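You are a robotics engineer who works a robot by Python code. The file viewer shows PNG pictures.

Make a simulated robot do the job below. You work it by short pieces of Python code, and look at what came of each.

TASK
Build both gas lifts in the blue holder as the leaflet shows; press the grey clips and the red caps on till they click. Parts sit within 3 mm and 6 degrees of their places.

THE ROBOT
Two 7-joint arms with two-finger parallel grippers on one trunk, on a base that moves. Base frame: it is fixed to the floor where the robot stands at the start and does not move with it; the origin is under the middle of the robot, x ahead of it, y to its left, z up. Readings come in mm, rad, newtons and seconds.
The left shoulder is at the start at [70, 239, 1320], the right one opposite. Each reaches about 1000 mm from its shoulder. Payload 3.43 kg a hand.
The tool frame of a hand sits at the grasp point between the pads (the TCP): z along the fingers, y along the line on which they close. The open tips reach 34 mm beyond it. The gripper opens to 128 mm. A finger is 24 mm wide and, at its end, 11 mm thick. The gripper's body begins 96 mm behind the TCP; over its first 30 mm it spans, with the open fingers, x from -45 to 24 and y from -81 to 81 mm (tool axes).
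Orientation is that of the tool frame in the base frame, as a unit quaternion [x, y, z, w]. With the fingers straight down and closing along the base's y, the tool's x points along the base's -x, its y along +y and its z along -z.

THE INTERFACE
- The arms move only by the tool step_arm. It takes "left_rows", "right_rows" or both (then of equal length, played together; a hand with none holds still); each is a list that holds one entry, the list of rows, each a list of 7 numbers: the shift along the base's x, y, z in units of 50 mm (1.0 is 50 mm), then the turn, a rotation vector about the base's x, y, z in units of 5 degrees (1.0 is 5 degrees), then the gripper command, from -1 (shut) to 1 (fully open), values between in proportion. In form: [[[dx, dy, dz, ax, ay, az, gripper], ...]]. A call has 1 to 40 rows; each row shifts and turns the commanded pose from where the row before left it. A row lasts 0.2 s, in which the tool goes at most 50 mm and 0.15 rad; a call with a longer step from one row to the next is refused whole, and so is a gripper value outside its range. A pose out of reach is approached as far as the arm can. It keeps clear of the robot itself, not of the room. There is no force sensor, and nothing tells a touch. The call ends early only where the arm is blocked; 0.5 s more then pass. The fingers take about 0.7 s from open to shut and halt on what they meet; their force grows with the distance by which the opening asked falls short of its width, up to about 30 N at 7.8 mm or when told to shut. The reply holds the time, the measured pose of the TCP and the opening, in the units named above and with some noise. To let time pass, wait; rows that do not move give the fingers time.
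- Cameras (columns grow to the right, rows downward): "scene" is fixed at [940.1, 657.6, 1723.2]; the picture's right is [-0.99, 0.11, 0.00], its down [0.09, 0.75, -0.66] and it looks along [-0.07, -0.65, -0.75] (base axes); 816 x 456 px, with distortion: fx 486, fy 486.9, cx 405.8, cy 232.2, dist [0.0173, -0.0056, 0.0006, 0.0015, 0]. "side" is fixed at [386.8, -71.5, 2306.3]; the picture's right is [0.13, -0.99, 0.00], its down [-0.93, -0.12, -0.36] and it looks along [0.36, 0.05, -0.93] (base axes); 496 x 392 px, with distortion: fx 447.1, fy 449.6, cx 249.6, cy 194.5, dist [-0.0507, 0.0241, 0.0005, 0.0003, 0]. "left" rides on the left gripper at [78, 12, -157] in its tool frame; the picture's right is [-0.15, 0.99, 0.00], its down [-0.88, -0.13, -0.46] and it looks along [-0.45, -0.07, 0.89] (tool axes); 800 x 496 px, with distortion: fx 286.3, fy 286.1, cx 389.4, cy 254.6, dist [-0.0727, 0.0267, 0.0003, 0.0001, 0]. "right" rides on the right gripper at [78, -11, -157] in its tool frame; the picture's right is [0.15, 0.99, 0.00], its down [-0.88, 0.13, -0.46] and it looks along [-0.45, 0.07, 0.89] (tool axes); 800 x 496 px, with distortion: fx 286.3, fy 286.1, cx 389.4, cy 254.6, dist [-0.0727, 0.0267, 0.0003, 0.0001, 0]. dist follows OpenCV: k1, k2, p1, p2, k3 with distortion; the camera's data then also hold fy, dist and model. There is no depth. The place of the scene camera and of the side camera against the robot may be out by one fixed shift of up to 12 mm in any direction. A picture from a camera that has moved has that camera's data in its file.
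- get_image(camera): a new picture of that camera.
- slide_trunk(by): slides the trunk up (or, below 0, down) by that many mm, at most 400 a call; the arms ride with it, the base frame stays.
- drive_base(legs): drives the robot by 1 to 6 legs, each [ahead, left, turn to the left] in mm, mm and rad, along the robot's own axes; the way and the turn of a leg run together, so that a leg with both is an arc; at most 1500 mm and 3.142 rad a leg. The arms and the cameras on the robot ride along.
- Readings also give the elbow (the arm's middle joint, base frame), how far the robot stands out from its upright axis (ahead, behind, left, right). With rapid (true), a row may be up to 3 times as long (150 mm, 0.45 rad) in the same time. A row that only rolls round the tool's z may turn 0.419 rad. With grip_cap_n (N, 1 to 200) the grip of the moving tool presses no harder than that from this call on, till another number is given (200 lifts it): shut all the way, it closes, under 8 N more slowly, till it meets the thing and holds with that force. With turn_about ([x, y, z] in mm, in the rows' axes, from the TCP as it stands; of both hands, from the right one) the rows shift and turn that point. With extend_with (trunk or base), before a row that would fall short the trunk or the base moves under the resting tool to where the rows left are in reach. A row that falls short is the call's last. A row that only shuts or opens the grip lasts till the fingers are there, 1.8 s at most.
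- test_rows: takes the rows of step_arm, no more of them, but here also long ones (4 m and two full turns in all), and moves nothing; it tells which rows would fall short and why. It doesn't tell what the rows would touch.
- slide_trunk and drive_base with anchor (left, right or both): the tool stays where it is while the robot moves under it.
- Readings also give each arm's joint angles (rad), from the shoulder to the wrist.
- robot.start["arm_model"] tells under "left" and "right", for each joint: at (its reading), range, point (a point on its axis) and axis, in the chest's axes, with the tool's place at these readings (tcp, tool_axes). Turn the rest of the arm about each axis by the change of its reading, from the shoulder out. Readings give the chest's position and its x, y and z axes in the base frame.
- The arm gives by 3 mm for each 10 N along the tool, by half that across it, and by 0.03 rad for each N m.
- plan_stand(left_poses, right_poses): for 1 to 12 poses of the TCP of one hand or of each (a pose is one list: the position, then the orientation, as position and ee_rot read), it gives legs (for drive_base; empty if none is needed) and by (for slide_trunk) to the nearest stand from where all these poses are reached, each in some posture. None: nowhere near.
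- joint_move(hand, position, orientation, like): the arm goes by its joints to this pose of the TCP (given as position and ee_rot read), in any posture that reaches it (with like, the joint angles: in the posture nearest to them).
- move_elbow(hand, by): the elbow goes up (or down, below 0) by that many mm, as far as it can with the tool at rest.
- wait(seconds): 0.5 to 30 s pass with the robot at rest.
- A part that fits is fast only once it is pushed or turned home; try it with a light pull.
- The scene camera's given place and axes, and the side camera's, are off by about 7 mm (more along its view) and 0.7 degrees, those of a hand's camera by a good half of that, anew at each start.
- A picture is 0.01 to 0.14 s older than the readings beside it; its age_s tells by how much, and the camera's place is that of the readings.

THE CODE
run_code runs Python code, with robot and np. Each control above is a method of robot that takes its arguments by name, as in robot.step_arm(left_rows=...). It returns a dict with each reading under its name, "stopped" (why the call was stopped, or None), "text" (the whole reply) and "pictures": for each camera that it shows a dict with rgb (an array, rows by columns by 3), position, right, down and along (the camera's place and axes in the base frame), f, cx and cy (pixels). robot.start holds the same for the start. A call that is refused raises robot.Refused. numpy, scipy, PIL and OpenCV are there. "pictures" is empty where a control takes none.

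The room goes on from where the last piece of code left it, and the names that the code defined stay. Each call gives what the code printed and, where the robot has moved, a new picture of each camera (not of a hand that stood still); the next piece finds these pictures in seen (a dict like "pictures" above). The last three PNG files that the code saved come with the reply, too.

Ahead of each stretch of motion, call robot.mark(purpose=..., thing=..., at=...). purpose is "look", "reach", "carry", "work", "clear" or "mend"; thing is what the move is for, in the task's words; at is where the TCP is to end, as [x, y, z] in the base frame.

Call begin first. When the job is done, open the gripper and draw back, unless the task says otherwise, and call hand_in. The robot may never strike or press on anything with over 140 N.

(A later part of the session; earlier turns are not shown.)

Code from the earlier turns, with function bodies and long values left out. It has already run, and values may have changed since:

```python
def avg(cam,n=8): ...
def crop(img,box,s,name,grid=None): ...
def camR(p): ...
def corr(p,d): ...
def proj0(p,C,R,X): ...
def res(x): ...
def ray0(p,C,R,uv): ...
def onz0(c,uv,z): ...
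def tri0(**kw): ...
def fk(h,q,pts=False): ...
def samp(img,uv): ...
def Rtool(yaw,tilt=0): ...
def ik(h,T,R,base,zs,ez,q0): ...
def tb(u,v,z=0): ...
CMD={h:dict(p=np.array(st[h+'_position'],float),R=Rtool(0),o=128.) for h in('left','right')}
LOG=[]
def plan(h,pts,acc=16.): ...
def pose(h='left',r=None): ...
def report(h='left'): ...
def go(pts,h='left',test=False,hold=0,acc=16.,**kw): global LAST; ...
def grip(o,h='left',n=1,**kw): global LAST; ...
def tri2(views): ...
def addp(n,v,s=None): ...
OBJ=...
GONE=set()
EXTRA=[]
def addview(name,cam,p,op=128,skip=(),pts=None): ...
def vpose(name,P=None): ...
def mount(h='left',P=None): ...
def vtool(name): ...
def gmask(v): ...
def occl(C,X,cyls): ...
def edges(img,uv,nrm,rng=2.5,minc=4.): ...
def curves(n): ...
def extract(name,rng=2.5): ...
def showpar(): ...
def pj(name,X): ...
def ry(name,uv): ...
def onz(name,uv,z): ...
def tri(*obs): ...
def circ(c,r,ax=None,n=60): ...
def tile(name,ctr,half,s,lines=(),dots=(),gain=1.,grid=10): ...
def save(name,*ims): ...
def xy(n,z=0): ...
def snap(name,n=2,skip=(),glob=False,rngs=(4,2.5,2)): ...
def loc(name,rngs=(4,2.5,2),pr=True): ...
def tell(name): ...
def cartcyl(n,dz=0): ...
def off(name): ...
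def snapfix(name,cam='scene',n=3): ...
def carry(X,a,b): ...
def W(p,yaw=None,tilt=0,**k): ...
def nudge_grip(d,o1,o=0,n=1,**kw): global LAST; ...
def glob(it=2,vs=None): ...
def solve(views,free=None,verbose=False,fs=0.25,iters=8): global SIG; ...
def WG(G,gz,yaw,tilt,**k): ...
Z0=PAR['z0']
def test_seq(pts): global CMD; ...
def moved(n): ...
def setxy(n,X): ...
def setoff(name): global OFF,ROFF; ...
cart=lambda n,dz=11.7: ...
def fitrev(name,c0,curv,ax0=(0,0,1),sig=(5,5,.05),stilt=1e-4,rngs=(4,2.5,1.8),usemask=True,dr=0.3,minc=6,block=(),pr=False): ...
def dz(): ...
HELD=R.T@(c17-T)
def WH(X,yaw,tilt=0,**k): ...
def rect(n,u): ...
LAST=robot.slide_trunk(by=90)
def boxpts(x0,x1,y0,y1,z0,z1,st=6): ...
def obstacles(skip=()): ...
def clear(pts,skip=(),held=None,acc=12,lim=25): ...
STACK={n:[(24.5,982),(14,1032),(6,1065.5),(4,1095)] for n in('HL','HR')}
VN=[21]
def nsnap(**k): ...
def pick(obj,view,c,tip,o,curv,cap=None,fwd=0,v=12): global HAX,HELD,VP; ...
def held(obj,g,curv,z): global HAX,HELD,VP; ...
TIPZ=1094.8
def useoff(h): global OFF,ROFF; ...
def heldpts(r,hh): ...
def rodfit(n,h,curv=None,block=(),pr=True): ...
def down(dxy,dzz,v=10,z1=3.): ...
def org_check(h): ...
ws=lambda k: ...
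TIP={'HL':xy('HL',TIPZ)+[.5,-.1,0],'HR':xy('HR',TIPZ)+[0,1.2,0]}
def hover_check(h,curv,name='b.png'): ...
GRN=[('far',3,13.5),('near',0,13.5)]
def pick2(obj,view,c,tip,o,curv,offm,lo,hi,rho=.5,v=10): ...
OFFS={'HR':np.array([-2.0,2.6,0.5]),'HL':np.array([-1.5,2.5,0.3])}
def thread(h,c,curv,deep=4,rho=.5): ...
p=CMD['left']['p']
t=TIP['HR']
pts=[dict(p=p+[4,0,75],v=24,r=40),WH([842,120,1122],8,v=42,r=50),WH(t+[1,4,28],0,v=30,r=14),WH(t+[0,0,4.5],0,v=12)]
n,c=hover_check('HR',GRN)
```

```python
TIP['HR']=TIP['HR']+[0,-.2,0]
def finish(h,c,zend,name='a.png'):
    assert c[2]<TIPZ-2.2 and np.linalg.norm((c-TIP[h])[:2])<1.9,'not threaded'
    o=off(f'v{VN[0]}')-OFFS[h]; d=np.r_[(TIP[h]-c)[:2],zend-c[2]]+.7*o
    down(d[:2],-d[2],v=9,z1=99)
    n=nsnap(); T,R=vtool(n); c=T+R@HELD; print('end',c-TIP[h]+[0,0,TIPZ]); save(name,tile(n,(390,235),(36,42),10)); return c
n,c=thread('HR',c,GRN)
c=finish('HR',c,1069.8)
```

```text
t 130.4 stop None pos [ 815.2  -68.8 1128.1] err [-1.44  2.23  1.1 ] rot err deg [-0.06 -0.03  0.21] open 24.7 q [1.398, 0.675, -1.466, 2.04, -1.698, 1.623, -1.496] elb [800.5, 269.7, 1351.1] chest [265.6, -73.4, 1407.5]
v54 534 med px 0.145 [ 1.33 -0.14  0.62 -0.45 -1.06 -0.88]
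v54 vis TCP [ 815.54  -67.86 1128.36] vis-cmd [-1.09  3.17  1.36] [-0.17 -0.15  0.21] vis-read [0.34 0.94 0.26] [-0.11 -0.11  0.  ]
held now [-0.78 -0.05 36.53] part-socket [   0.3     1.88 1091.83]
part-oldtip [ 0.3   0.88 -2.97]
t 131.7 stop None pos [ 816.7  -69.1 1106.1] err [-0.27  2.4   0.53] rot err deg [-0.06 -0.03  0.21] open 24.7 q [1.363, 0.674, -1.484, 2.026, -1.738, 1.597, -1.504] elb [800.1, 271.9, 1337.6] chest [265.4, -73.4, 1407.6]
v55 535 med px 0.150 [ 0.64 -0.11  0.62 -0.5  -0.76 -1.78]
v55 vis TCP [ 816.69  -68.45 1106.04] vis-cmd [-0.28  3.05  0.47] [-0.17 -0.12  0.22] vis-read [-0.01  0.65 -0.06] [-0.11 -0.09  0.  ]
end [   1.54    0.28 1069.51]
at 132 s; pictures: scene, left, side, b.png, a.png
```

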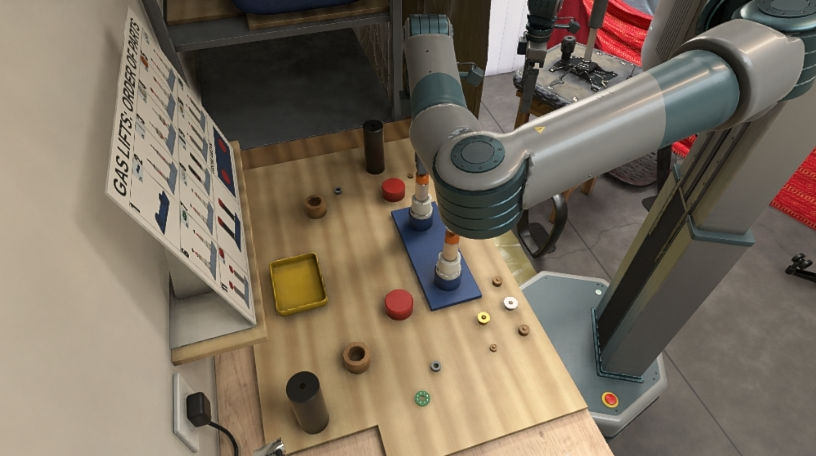

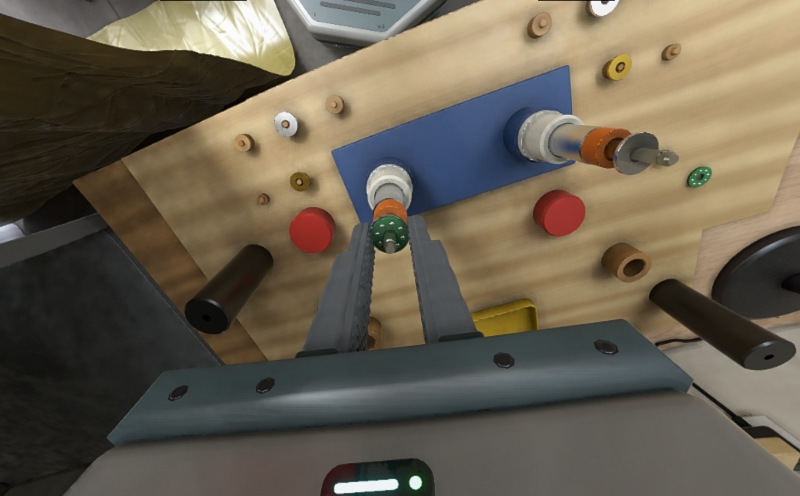

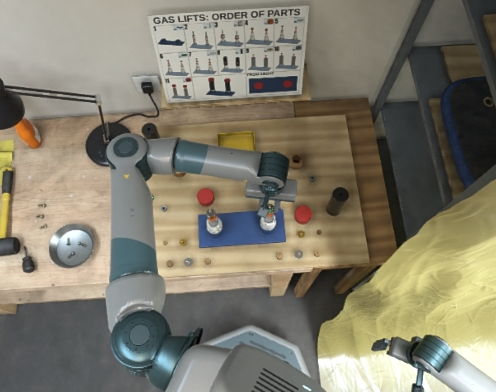

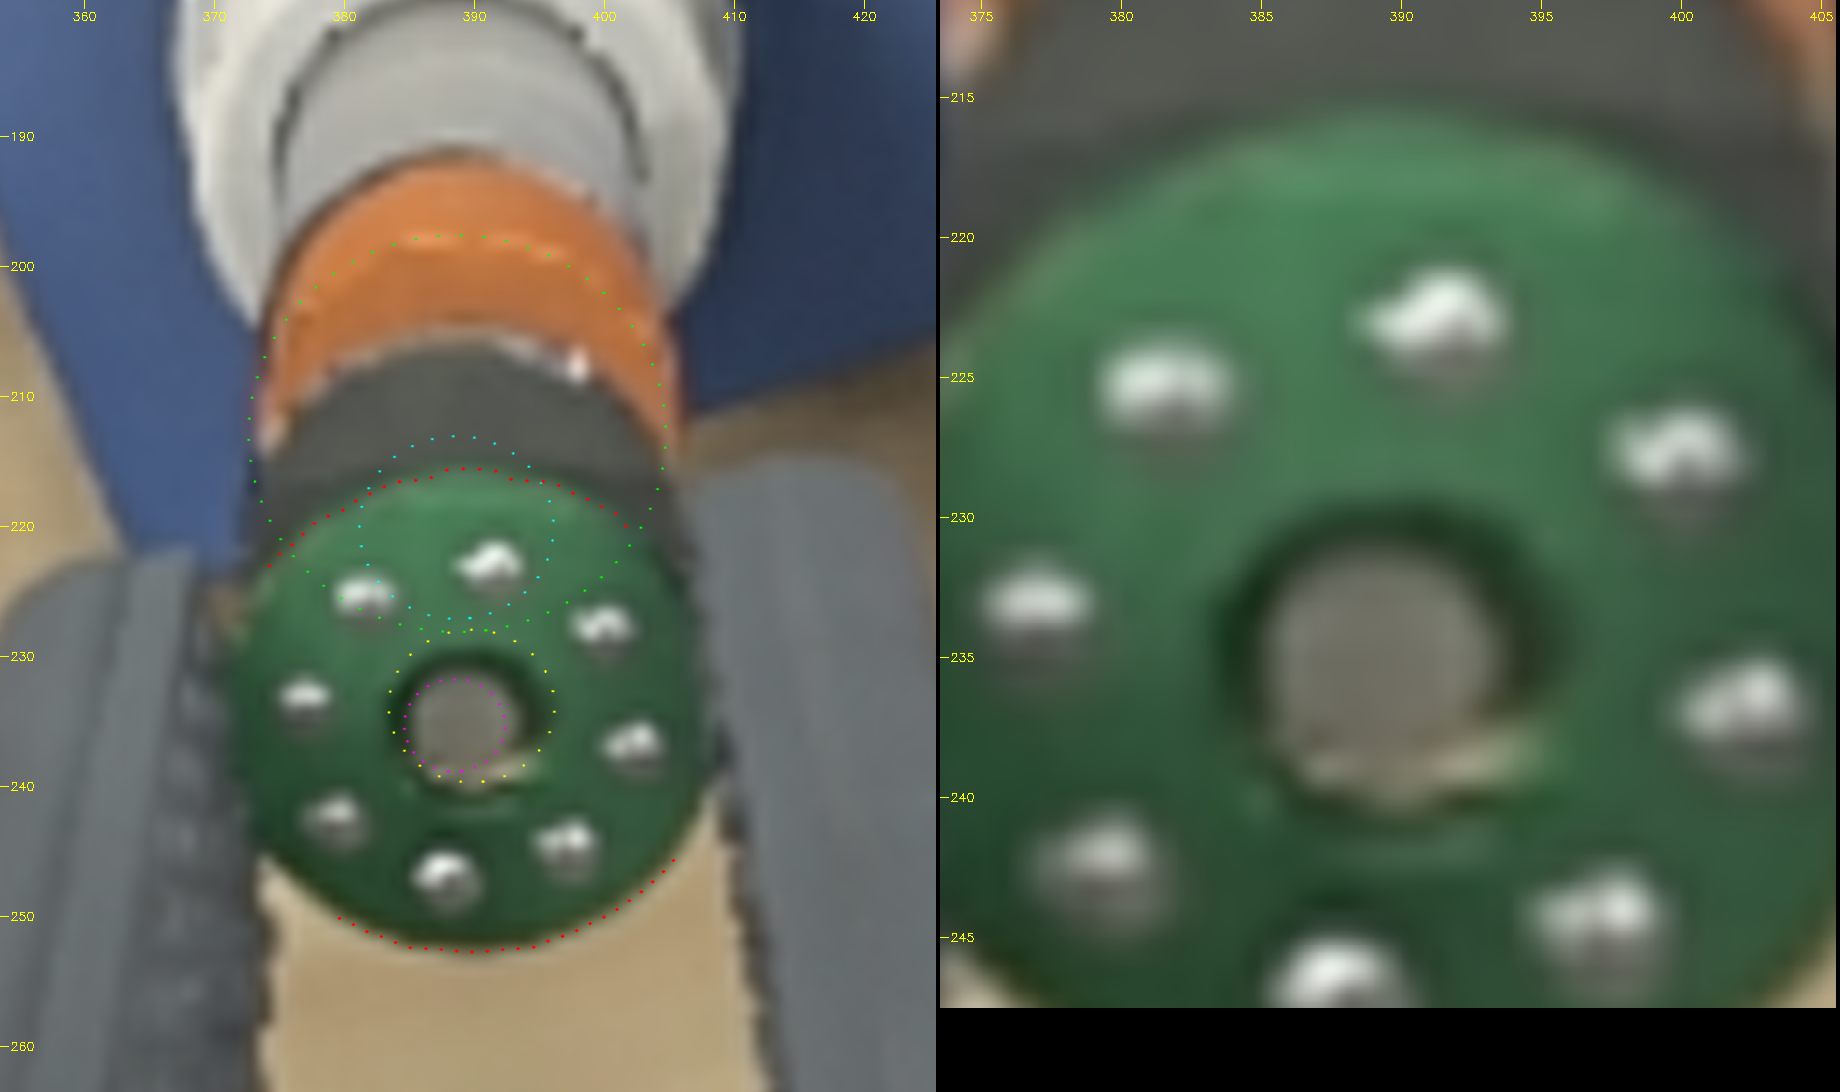

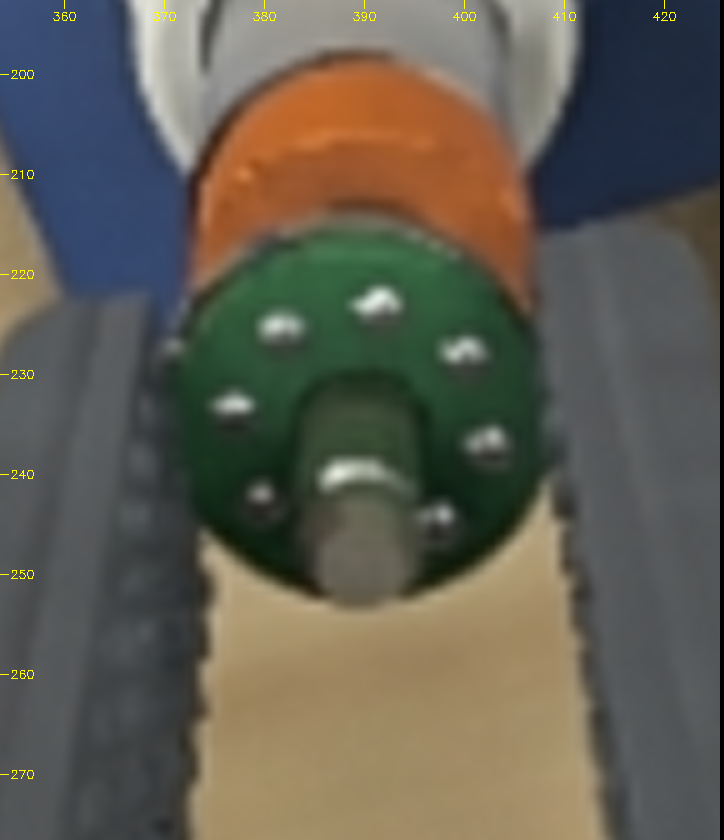

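```python
robot.mark(purpose='clear',thing='green bearing on the right rod',at=[875,-69,1105])
grip(44); STACK['HR']=[(24.5,982),(14,1072),(4,1095)]
robot.mark(purpose='reach',thing='green bearing for the left lift',at=[867,333,925])
p=CMD['left']['p']; OFF=np.array([-2.,2.,-.3])
pts=[dict(p=p+[60,0,0],v=26,r=26),W(xy('g2',1020)+[0,-40,0],15,r=45,v=45,o=44),W(xy('g2',985),15,r=14,v=28),W(xy('g2',952),v=16)]
clear(pts); go(pts,acc=12)
n=nsnap(); c,a,d=fitrev(n,xy('g2',Z0),GRN,pr=True); T,R=vtool(n); print(c-T)
save('a.png',tile(n,(390,220),(40,40),10,[circ(c+[0,0,3],4.5)],dots=d))
```

```text
t 132.3 stop None pos [ 817.   -69.4 1104.9] err [ 0.03  2.1  -0.67] rot err deg [0.06 0.08 0.21] open 43.7 q [1.363, 0.672, -1.484, 2.025, -1.74, 1.597, -1.504] elb [801.8, 270.1, 1338.0] chest [265.8, -73.4, 1407.5]
17 rows; clearances {('fing', 'HR1'): (7.3, 1), ('fing', 'HR2'): (17.3, 1), ('fing', 'g2'): (24.5, 17)}
t 136.9 stop None pos [868.2 332.3 952.5] err [-1.33  0.86  0.2 ] rot err deg [-0.19  0.15 -0.07] open 43.7 q [1.049, 1.349, -1.566, 1.716, -1.766, 1.089, -2.176] elb [618.8, 501.6, 1348.6] chest [266.1, -72.0, 1412.5]
v56 190 med px 0.237 [-0.5  -0.79  0.12 -0.75  1.24 -1.07]
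v56 vis TCP [867.88 332.31 952.02] vis-cmd [-1.65  0.87 -0.28] [-0.12  0.13  0.02] vis-read [-0.32  0.01 -0.48] [ 0.06 -0.01  0.09]
v56 c [867.59 333.35 889.52] sd [0.16 0.08 0.05] tilt deg [0. 0.] dr [0.02 0.02] med 0.09 [49, 40]
[ -0.29   1.04 -62.5 ]
at 137 s; pictures: scene, left, side, a.png
```

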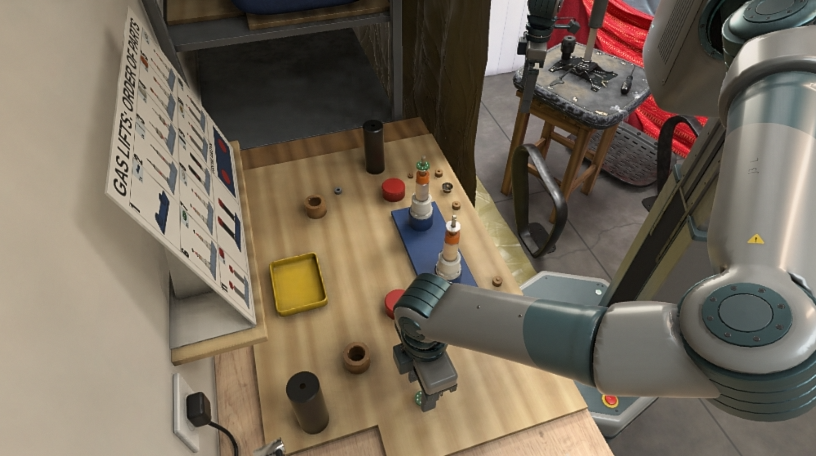

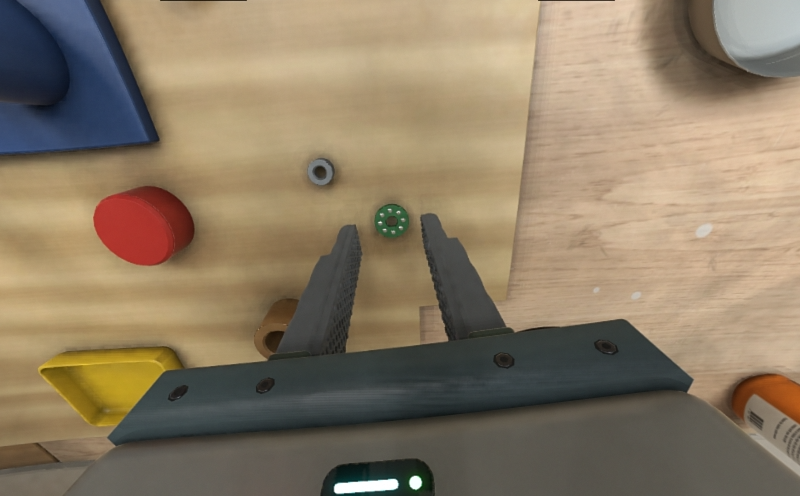

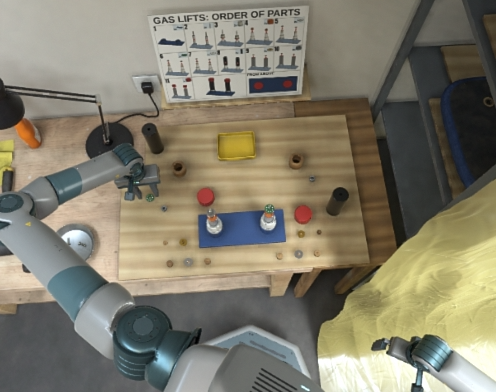

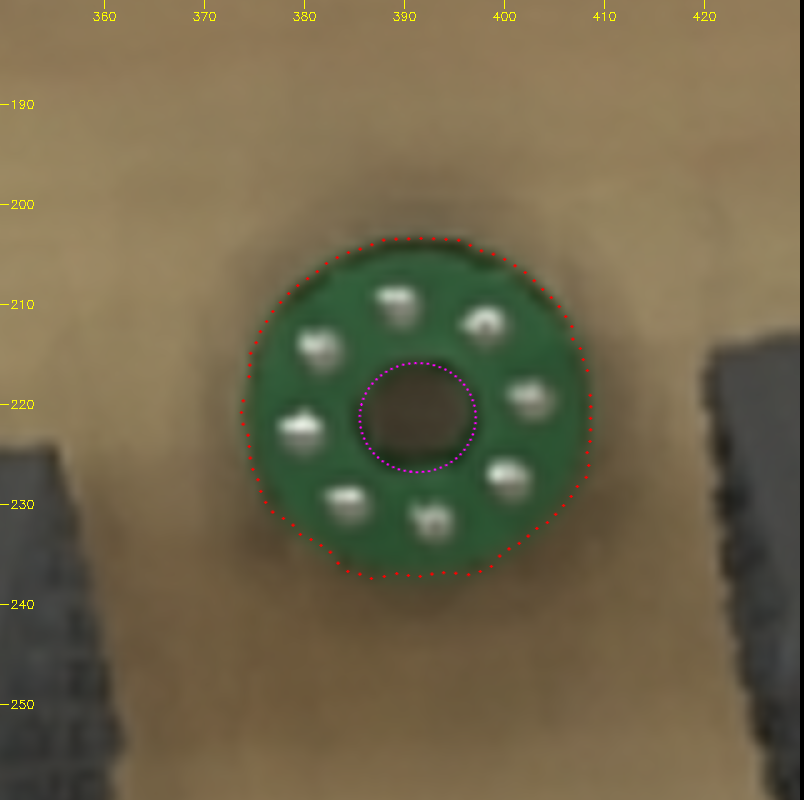

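```python
pick2('g2',n,c-[1,0,0],1.2,38,GRN,np.array([-2,1.3,-.3]),1.3,3.3)
robot.mark(purpose='carry',thing='green bearing onto the left rod',at=[783,97,1106])
p=CMD['left']['p']; useoff('HL'); t=TIP['HL']
pts=[dict(p=p+[0,0,70],v=24,r=40),WH(t+[20,60,30],3,v=42,r=35),WH(t+[1,3,28],0,v=24,r=14),WH(t+[0,0,4.5],0,v=12)]
clear(pts,held=heldpts(13.5,3)); go(pts,acc=12)
n,c=hover_check('HL',GRN)
```

```text
t 138.3 stop None pos [866.  333.2 926.8] err [-2.41  0.94  1.79] rot err deg [0.28 0.1  0.04] open 38.8 q [1.009, 1.318, -1.578, 1.677, -1.791, 1.044, -2.171] elb [625.0, 495.0, 1338.4] chest [265.8, -72.1, 1412.6]
v57 185 med px 0.196 [-0.71 -0.37  0.12  0.01  1.14 -1.01]
v57 vis TCP [866.64 333.02 926.1 ] vis-cmd [-1.77  0.75  1.09] [0.25 0.04 0.07] vis-read [ 0.64 -0.18 -0.7 ] [-0.04 -0.06  0.02]
part in tool before closing [-0.86  0.01 36.58]
t 138.8 stop None pos [866.4 332.9 926.7] err [-2.01  0.64  1.69] rot err deg [0.28 0.1  0.04] open 26.1 q [1.009, 1.318, -1.578, 1.676, -1.789, 1.042, -2.173] elb [626.7, 494.7, 1341.2] chest [265.8, -72.3, 1412.5]
v58 156 med px 0.192 [-0.86 -0.61  0.58 -0.26  0.61 -1.66]
v58 vis TCP [867.04 332.42 925.51] vis-cmd [-1.37  0.16  0.5 ] [0.16 0.01 0.06] vis-read [ 0.64 -0.48 -1.19] [-0.12 -0.09  0.01]
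v58 c [867.55 332.53 889.52] sd [0.23 0.14 0.05] tilt deg [ 0. -0.] dr [-0.07 -0.15] med 0.1 [26, 29]
HELD [-0.47 -0.01 35.99]
16 rows; clearances {('fing', 'HL2'): (9.6, 16), ('held', 'HL2'): (10.1, 16)}
t 143.2 stop None pos [ 781.8   96.5 1134.5] err [-2.59  2.52 -0.49] rot err deg [-0.06  0.14  0.12] open 26.1 q [1.356, 1.103, -1.428, 2.29, -1.677, 1.595, -1.674] elb [712.8, 430.5, 1366.6] chest [266.4, -72.4, 1408.7]
v59 363 med px 0.144 [ 0.95  0.4   0.69  1.37  1.27 -0.38]
v59 vis TCP [ 782.29   96.82 1133.67] vis-cmd [-2.1   2.84 -1.32] [-0.03  0.15  0.18] vis-read [ 0.49  0.32 -0.83] [0.04 0.01 0.06]
held now [-0.45 -0.03 35.99] part-socket [  -0.43    0.02 1097.68]
part-oldtip [-0.63  0.27  2.88]
at 143 s; pictures: scene, left, side, a.png, b.png
```

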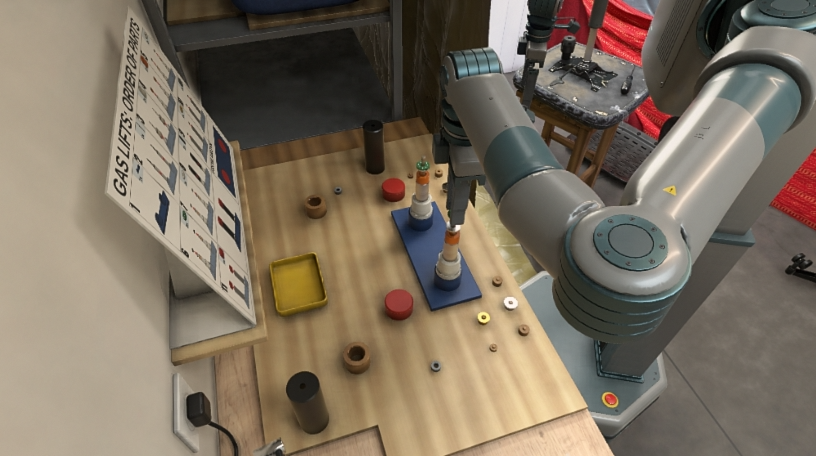

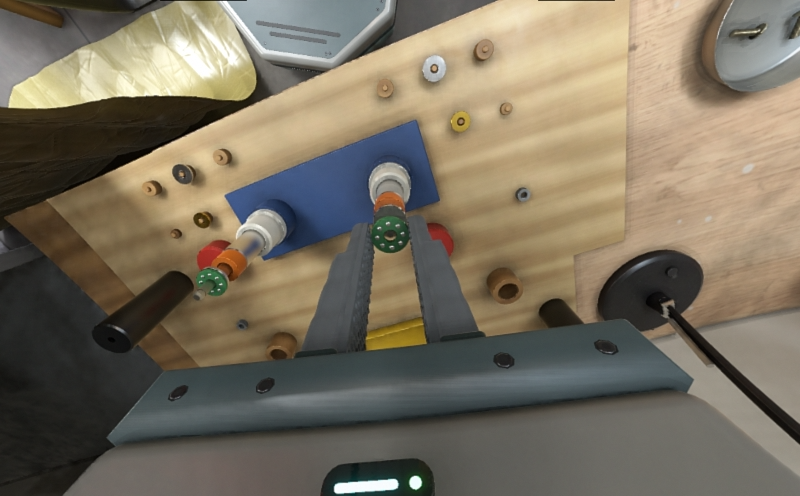

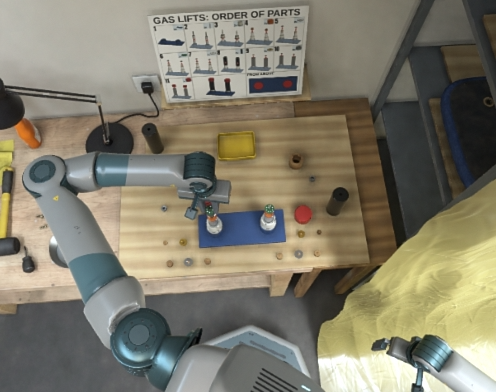

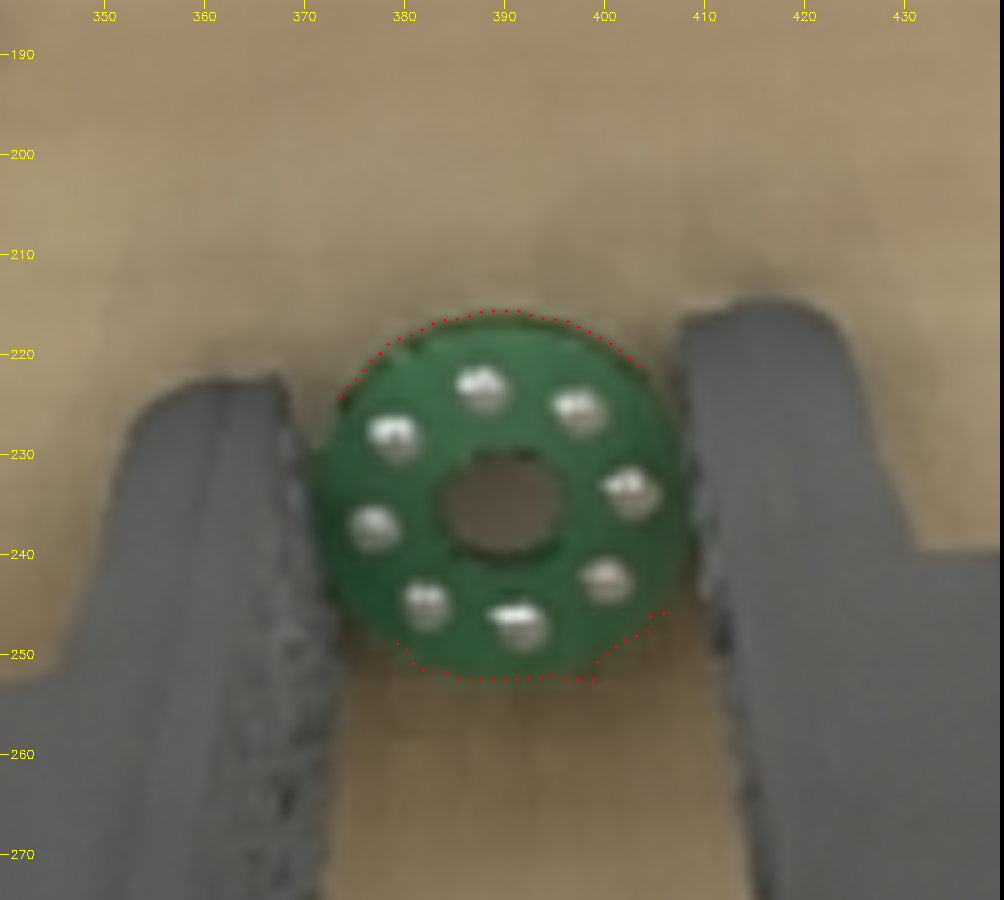

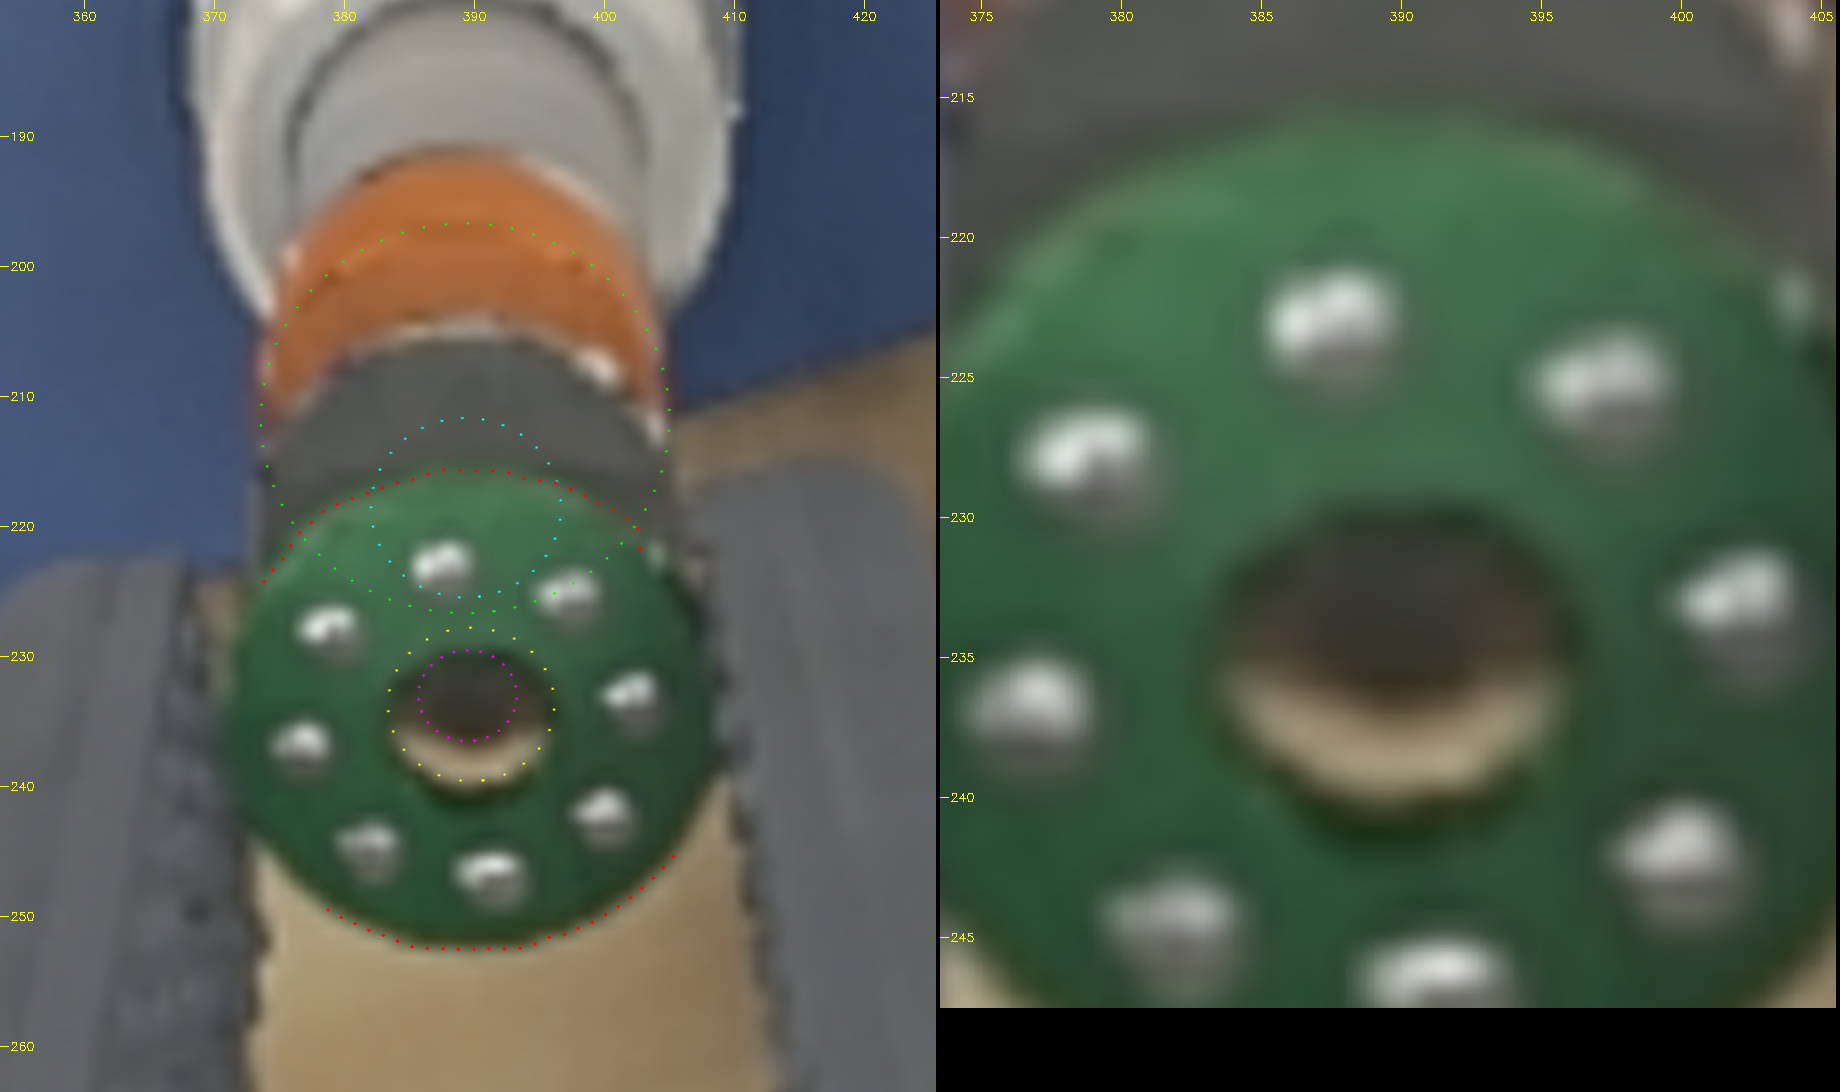

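```python
import inspect
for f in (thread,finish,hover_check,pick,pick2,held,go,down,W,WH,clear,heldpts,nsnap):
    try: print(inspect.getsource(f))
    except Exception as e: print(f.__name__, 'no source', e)
n,c=thread('HL',c,GRN)
```

```text
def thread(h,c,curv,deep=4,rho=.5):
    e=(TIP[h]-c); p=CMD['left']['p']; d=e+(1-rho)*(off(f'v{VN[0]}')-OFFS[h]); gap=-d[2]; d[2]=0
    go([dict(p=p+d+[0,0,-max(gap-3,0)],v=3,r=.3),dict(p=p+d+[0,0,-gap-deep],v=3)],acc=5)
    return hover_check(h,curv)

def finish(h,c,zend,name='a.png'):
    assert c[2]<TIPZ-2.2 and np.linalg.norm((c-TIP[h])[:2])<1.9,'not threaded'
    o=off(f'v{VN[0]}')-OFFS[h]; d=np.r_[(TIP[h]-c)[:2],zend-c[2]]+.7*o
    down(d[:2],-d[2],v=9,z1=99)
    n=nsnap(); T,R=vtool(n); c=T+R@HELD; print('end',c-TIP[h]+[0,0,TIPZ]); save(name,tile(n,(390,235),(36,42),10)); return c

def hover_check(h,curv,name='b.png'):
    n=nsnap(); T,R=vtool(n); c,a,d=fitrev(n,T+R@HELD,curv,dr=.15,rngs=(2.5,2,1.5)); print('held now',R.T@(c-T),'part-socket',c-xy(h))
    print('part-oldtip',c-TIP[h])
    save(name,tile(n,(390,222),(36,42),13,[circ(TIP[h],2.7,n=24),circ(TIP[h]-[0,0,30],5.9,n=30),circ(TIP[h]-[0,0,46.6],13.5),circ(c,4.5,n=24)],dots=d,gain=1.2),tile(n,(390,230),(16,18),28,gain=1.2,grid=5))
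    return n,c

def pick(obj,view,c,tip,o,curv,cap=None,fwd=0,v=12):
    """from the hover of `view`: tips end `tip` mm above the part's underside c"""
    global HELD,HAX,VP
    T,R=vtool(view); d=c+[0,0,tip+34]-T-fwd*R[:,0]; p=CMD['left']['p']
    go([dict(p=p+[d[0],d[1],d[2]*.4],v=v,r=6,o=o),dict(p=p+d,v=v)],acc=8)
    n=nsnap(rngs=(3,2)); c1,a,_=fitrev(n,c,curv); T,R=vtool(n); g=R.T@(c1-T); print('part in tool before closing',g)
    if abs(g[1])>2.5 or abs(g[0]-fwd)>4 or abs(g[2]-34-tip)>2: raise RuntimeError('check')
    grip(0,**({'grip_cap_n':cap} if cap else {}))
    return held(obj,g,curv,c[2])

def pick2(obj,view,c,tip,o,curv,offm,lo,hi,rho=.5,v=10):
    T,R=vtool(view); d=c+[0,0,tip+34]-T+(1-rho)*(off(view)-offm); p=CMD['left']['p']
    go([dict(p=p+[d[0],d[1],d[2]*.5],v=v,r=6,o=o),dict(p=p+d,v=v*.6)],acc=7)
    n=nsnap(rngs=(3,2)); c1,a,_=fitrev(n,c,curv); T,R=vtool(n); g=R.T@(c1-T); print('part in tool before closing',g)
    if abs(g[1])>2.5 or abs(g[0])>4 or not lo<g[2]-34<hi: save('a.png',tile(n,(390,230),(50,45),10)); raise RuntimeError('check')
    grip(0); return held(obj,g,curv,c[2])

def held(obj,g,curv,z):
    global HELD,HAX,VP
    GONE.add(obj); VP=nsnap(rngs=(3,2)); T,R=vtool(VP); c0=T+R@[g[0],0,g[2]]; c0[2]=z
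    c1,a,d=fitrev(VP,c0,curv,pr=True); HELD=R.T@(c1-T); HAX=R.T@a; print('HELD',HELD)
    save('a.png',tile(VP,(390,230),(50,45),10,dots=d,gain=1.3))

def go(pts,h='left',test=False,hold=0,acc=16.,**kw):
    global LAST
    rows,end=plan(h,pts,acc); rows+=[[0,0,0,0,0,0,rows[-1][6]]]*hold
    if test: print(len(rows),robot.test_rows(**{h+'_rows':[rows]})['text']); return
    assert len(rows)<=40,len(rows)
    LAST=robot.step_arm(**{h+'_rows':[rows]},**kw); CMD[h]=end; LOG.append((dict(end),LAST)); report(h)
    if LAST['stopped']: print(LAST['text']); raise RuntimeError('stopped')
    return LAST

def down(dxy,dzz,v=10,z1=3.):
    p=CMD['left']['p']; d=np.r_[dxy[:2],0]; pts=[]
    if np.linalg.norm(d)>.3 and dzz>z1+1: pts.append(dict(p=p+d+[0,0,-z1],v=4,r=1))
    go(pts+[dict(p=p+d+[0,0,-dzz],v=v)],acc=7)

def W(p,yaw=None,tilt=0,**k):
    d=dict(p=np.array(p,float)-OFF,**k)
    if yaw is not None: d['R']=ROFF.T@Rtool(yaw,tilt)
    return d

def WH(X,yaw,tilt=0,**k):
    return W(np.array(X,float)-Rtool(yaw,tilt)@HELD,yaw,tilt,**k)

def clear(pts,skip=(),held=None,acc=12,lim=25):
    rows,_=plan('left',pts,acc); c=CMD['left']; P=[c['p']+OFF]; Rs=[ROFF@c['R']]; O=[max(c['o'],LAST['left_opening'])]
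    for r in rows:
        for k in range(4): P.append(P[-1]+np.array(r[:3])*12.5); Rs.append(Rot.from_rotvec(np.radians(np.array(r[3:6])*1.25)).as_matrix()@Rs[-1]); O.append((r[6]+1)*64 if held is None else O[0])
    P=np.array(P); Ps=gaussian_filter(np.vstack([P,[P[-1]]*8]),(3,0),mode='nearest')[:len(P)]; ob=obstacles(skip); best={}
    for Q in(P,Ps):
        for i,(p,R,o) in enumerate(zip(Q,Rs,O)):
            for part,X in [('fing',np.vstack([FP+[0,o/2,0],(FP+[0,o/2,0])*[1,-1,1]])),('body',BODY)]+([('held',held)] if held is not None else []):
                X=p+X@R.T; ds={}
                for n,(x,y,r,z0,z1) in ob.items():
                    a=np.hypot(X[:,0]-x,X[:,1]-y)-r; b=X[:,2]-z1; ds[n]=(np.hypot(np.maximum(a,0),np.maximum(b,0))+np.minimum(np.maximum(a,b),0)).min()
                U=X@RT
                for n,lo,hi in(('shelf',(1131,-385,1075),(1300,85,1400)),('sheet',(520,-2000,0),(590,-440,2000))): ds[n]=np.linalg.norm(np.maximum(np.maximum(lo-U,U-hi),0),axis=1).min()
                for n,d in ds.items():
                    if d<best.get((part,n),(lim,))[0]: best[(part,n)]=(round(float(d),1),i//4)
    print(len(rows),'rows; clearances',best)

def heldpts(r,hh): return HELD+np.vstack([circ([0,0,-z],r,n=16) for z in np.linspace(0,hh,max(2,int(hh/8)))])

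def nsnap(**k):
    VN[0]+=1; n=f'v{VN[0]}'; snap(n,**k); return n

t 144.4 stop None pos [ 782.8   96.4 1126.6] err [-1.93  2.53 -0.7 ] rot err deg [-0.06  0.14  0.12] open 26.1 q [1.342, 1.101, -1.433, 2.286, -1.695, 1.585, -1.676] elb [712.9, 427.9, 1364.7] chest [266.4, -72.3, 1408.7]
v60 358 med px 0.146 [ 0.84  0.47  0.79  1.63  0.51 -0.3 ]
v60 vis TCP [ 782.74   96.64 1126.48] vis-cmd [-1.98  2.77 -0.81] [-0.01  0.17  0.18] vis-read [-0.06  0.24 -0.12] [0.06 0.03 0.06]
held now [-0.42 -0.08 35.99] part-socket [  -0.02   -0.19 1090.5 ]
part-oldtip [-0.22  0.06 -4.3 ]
at 144 s; pictures: scene, left, side, b.png
```

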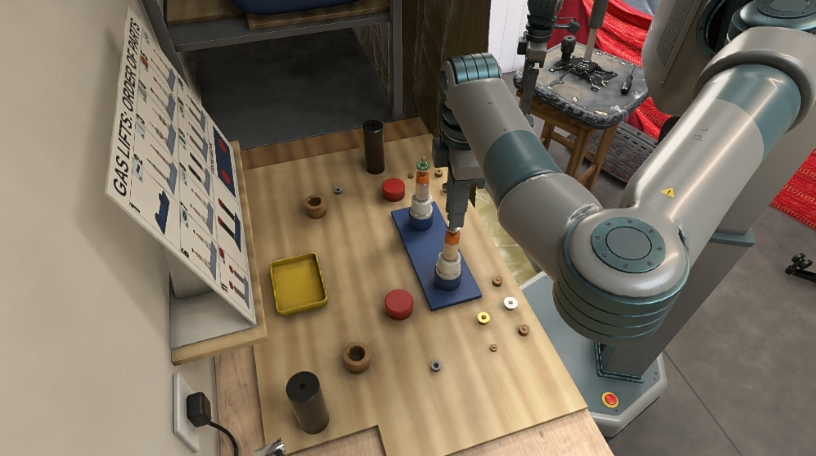

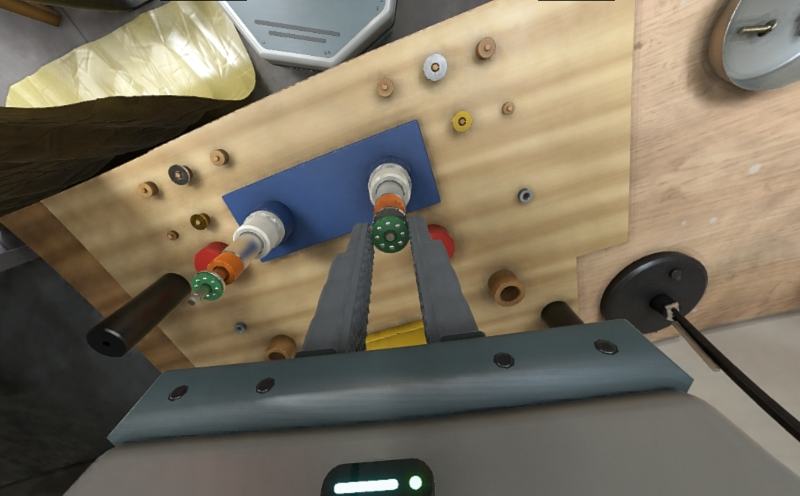

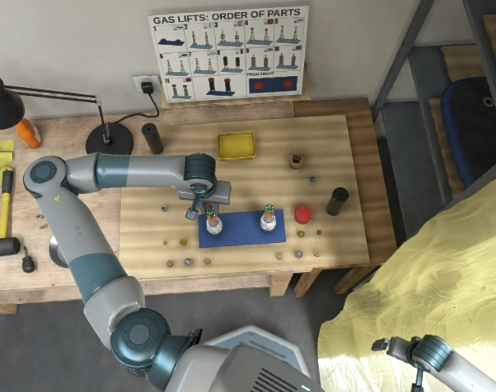

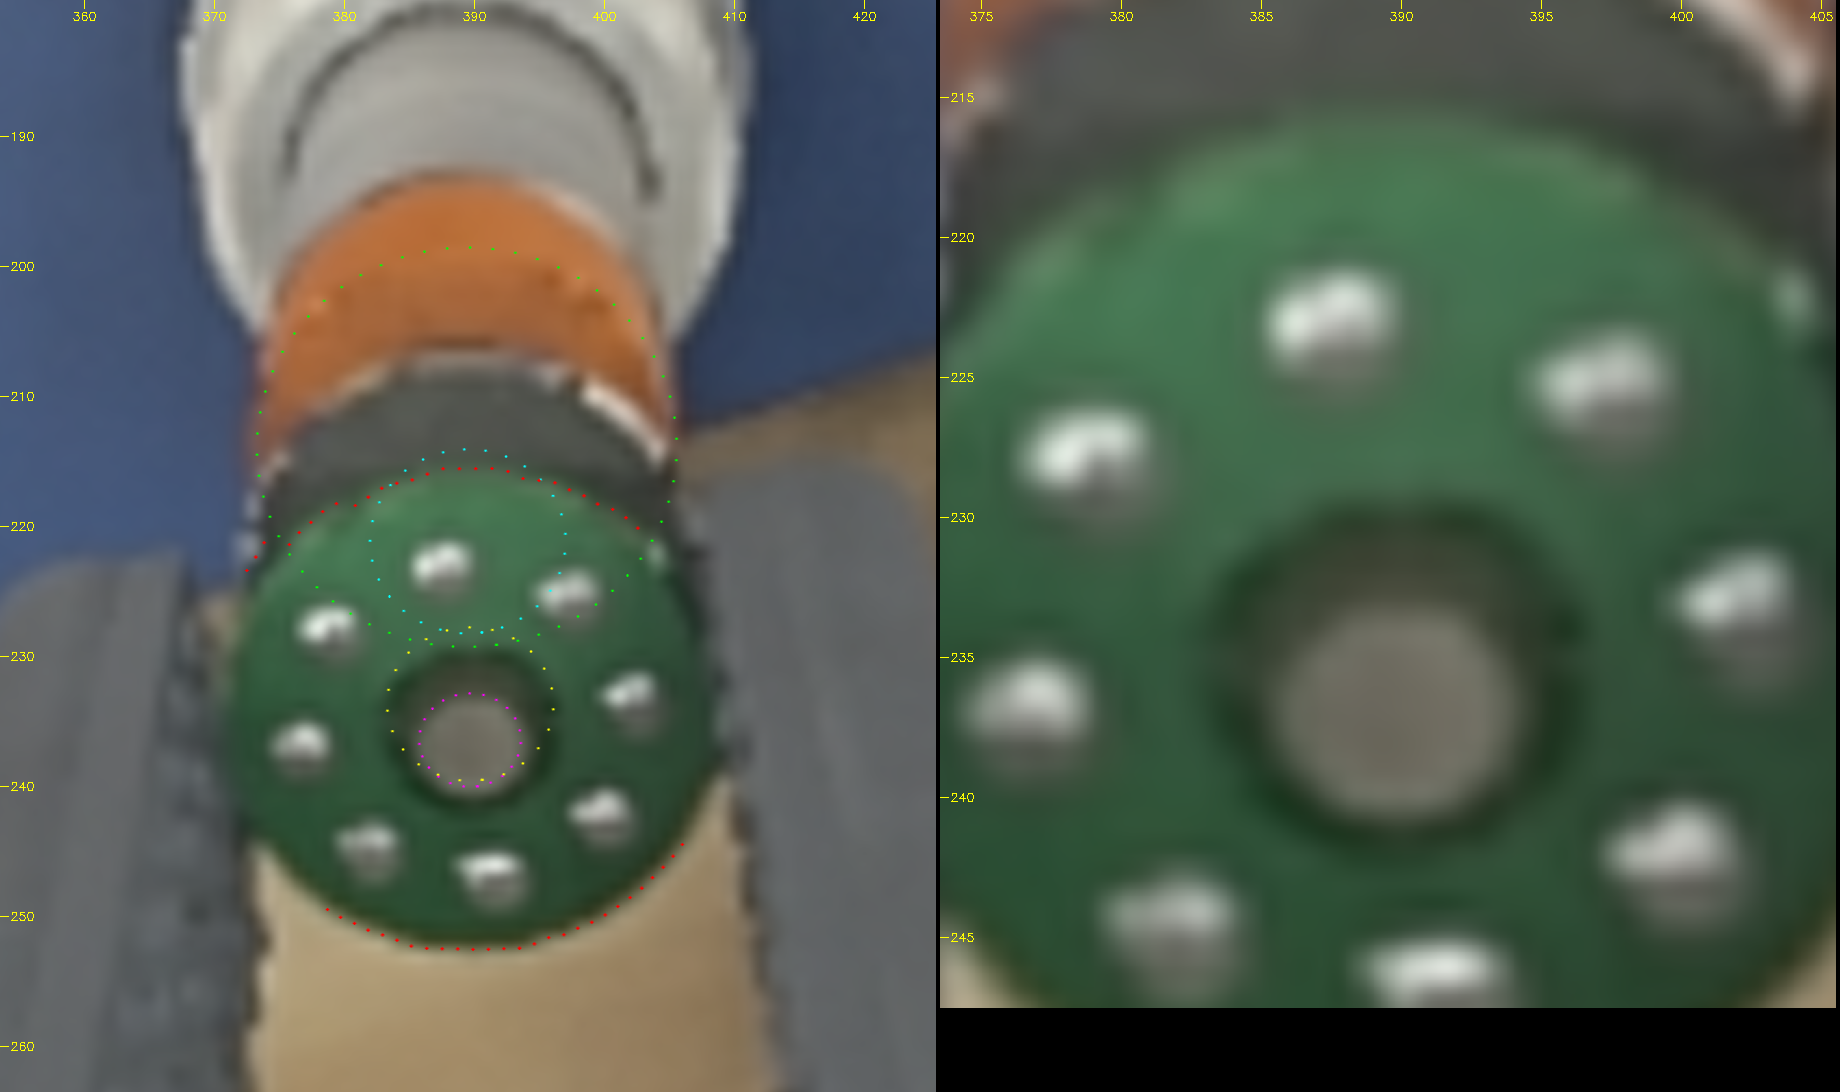

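```python
c=finish('HL',c,1069.8)
print(OBJ,GONE,STACK,EXTRA)
```

```text
t 146.0 stop None pos [ 781.1   94.7 1105.9] err [-3.51  0.71  0.08] rot err deg [-0.06  0.14  0.12] open 26.1 q [1.302, 1.094, -1.45, 2.278, -1.744, 1.559, -1.676] elb [711.8, 428.1, 1353.0] chest [266.1, -72.4, 1408.7]
v61 355 med px 0.175 [ 0.39  1.2   0.22  1.63  2.61 -0.32]
v61 vis TCP [ 782.22   95.74 1105.62] vis-cmd [-2.39  1.75 -0.21] [-0.02  0.11  0.16] vis-read [ 1.12  1.04 -0.28] [ 0.04 -0.03  0.04]
end [  -0.66   -0.78 1069.63]
{'HL': 'sock', 'HR': 'sock', 'capL': 'cap', 'capR': 'cap', 'oL': 'orange', 'oR': 'orange', 'g1': 'green', 'g2': 'green', 'cL': 'clip', 'cR': 'clip', 'sL1': 'steel', 'sL2': 'steel', 'sR1': 'steel', 'sR2': 'steel', 'bL': 'brass', 'bR': 'brass', 'tL': 'tube', 'tR': 'tube', 'w1': 'sleeve', 'w2': 'sleeve', 'shL': 'cup', 'shR': 'cup'} {'oR', 'g1', 'g2', 'sL1', 'oL', 'sR1', 'w2', 'w1'} {'HL': [(24.5, 982), (14, 1068.5), (4, 1095)], 'HR': [(24.5, 982), (14, 1072), (4, 1095)]} [(783.1670015812085, 96.71282739308671, 26, 900, 983), (783.1670015812085, 96.71282739308671, 17, 900, 1075), (783.1670015812085, 96.71282739308671, 8, 900, 1097), (816.1636072584015, -69.99534490655701, 26, 900, 983), (816.1636072584015, -69.99534490655701, 17, 900, 1075), (816.1636072584015, -69.99534490655701, 8, 900, 1097)]
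at 146 s; pictures: scene, left, side, a.png
```

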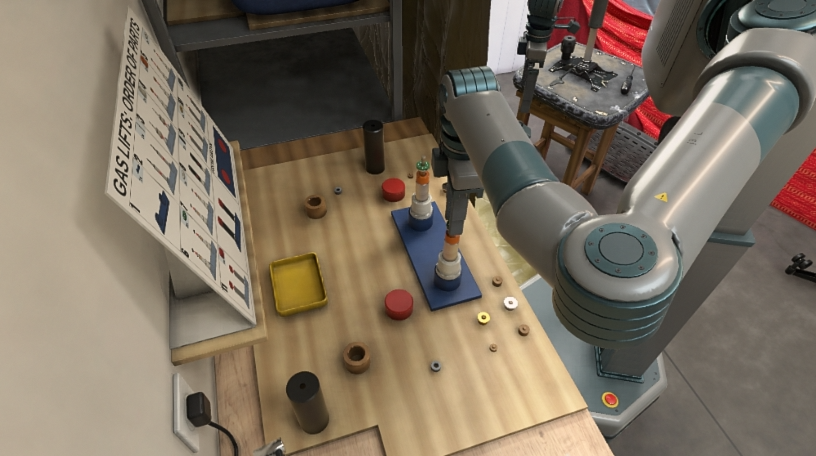

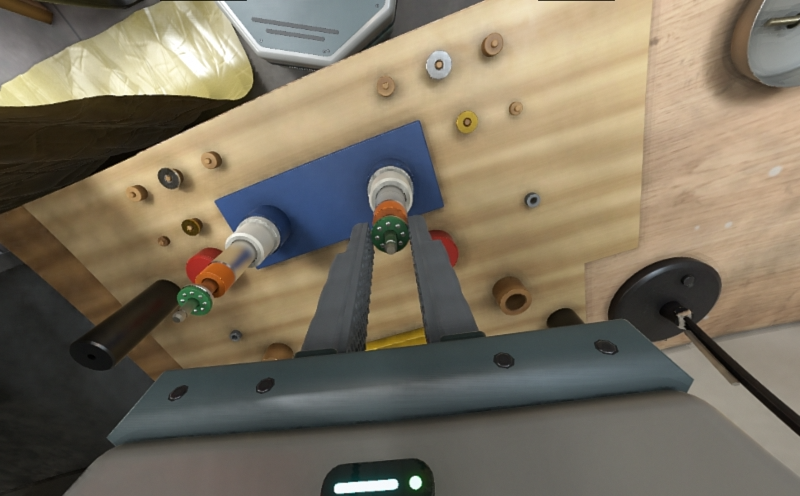

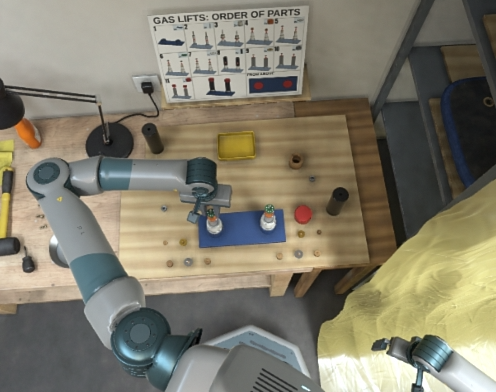

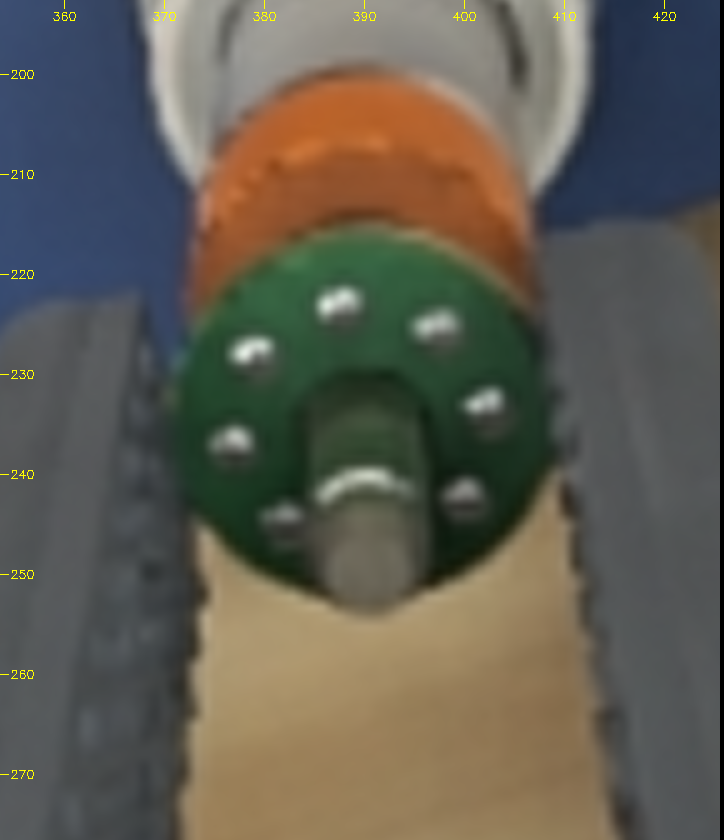

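```python
STACK['HL']=[(24.5,982),(14,1072),(4,1095)]
OFF=np.array([-2,1.5,-.3])
p=CMD['left']['p']; s=xy('sL2',962)
pts=[dict(p=p+[-50,8,-2],v=26,r=25),W(s+[55,-8,75],0,v=36,r=35),W(s+[0,0,18],0,v=28,r=14),W(s,0,v=14)]
o_=CMD['left']['o']; CMD['left']['o']=44
LASTo=LAST['left_opening']; clear(pts,skip=('sL2',)); go(pts,acc=12,test=True); CMD['left']['o']=o_
for c_,l_ in LOG[-40:]: print(c_['p'].round(0),c_['o'],round(l_['left_opening'],1))
```

```text
11 rows; clearances {('fing', 'HL1'): (6.4, 1), ('fing', 'HL2'): (16.4, 1)}
11 every row is in reach
[ 820.  -71. 1099.] 0 24.6
[ 819.  -71. 1069.] 0 24.6
[ 819.  -71. 1069.] 46 45.6
[922. 262. 964.] 50 49.8
[923. 260. 926.] 40 40.0
[923. 260. 926.] 0 25.8
[ 787.   96. 1137.] 0 25.8
[ 786.   94. 1104.] 0 25.8
[ 785.   95. 1103.] 0 25.8
[ 785.   95. 1098.] 0 25.8
[ 785.   95. 1094.] 0 25.8
[ 785.   95. 1070.] 0 25.8
[ 785.   95. 1070.] 46 45.6
[681. 105. 962.] 46 45.6
[682. 105. 933.] 38 38.1
[682. 105. 933.] 0 25.4
[ 785.   95. 1130.] 0 25.4
[ 787.   94. 1124.] 0 25.4
[ 787.   94. 1099.] 0 25.4
[ 787.   94. 1099.] 44 44.2
[ 726. -121.  962.] 46 45.6
[ 726. -120.  932.] 38 38.2
[ 726. -120.  932.] 0 25.2
[ 820.  -71. 1129.] 0 25.2
[ 820.  -72. 1119.] 0 25.2
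[ 820.  -71. 1096.] 0 25.2
[ 820.  -71. 1096.] 44 44.4
[819. 231. 950.] 44 44.4
[818. 231. 924.] 38 38.3
[818. 231. 924.] 0 25.0
[ 817.  -71. 1135.] 0 25.0
[ 817.  -71. 1127.] 0 24.7
[ 817.  -72. 1106.] 0 24.7
[ 817.  -72. 1106.] 44 43.7
[870. 331. 952.] 44 43.7
[868. 332. 925.] 38 38.8
[868. 332. 925.] 0 26.1
[ 784.   94. 1135.] 0 26.1
[ 785.   94. 1127.] 0 26.1
[ 785.   94. 1106.] 0 26.1
at 147 s; pictures: scene, side
```

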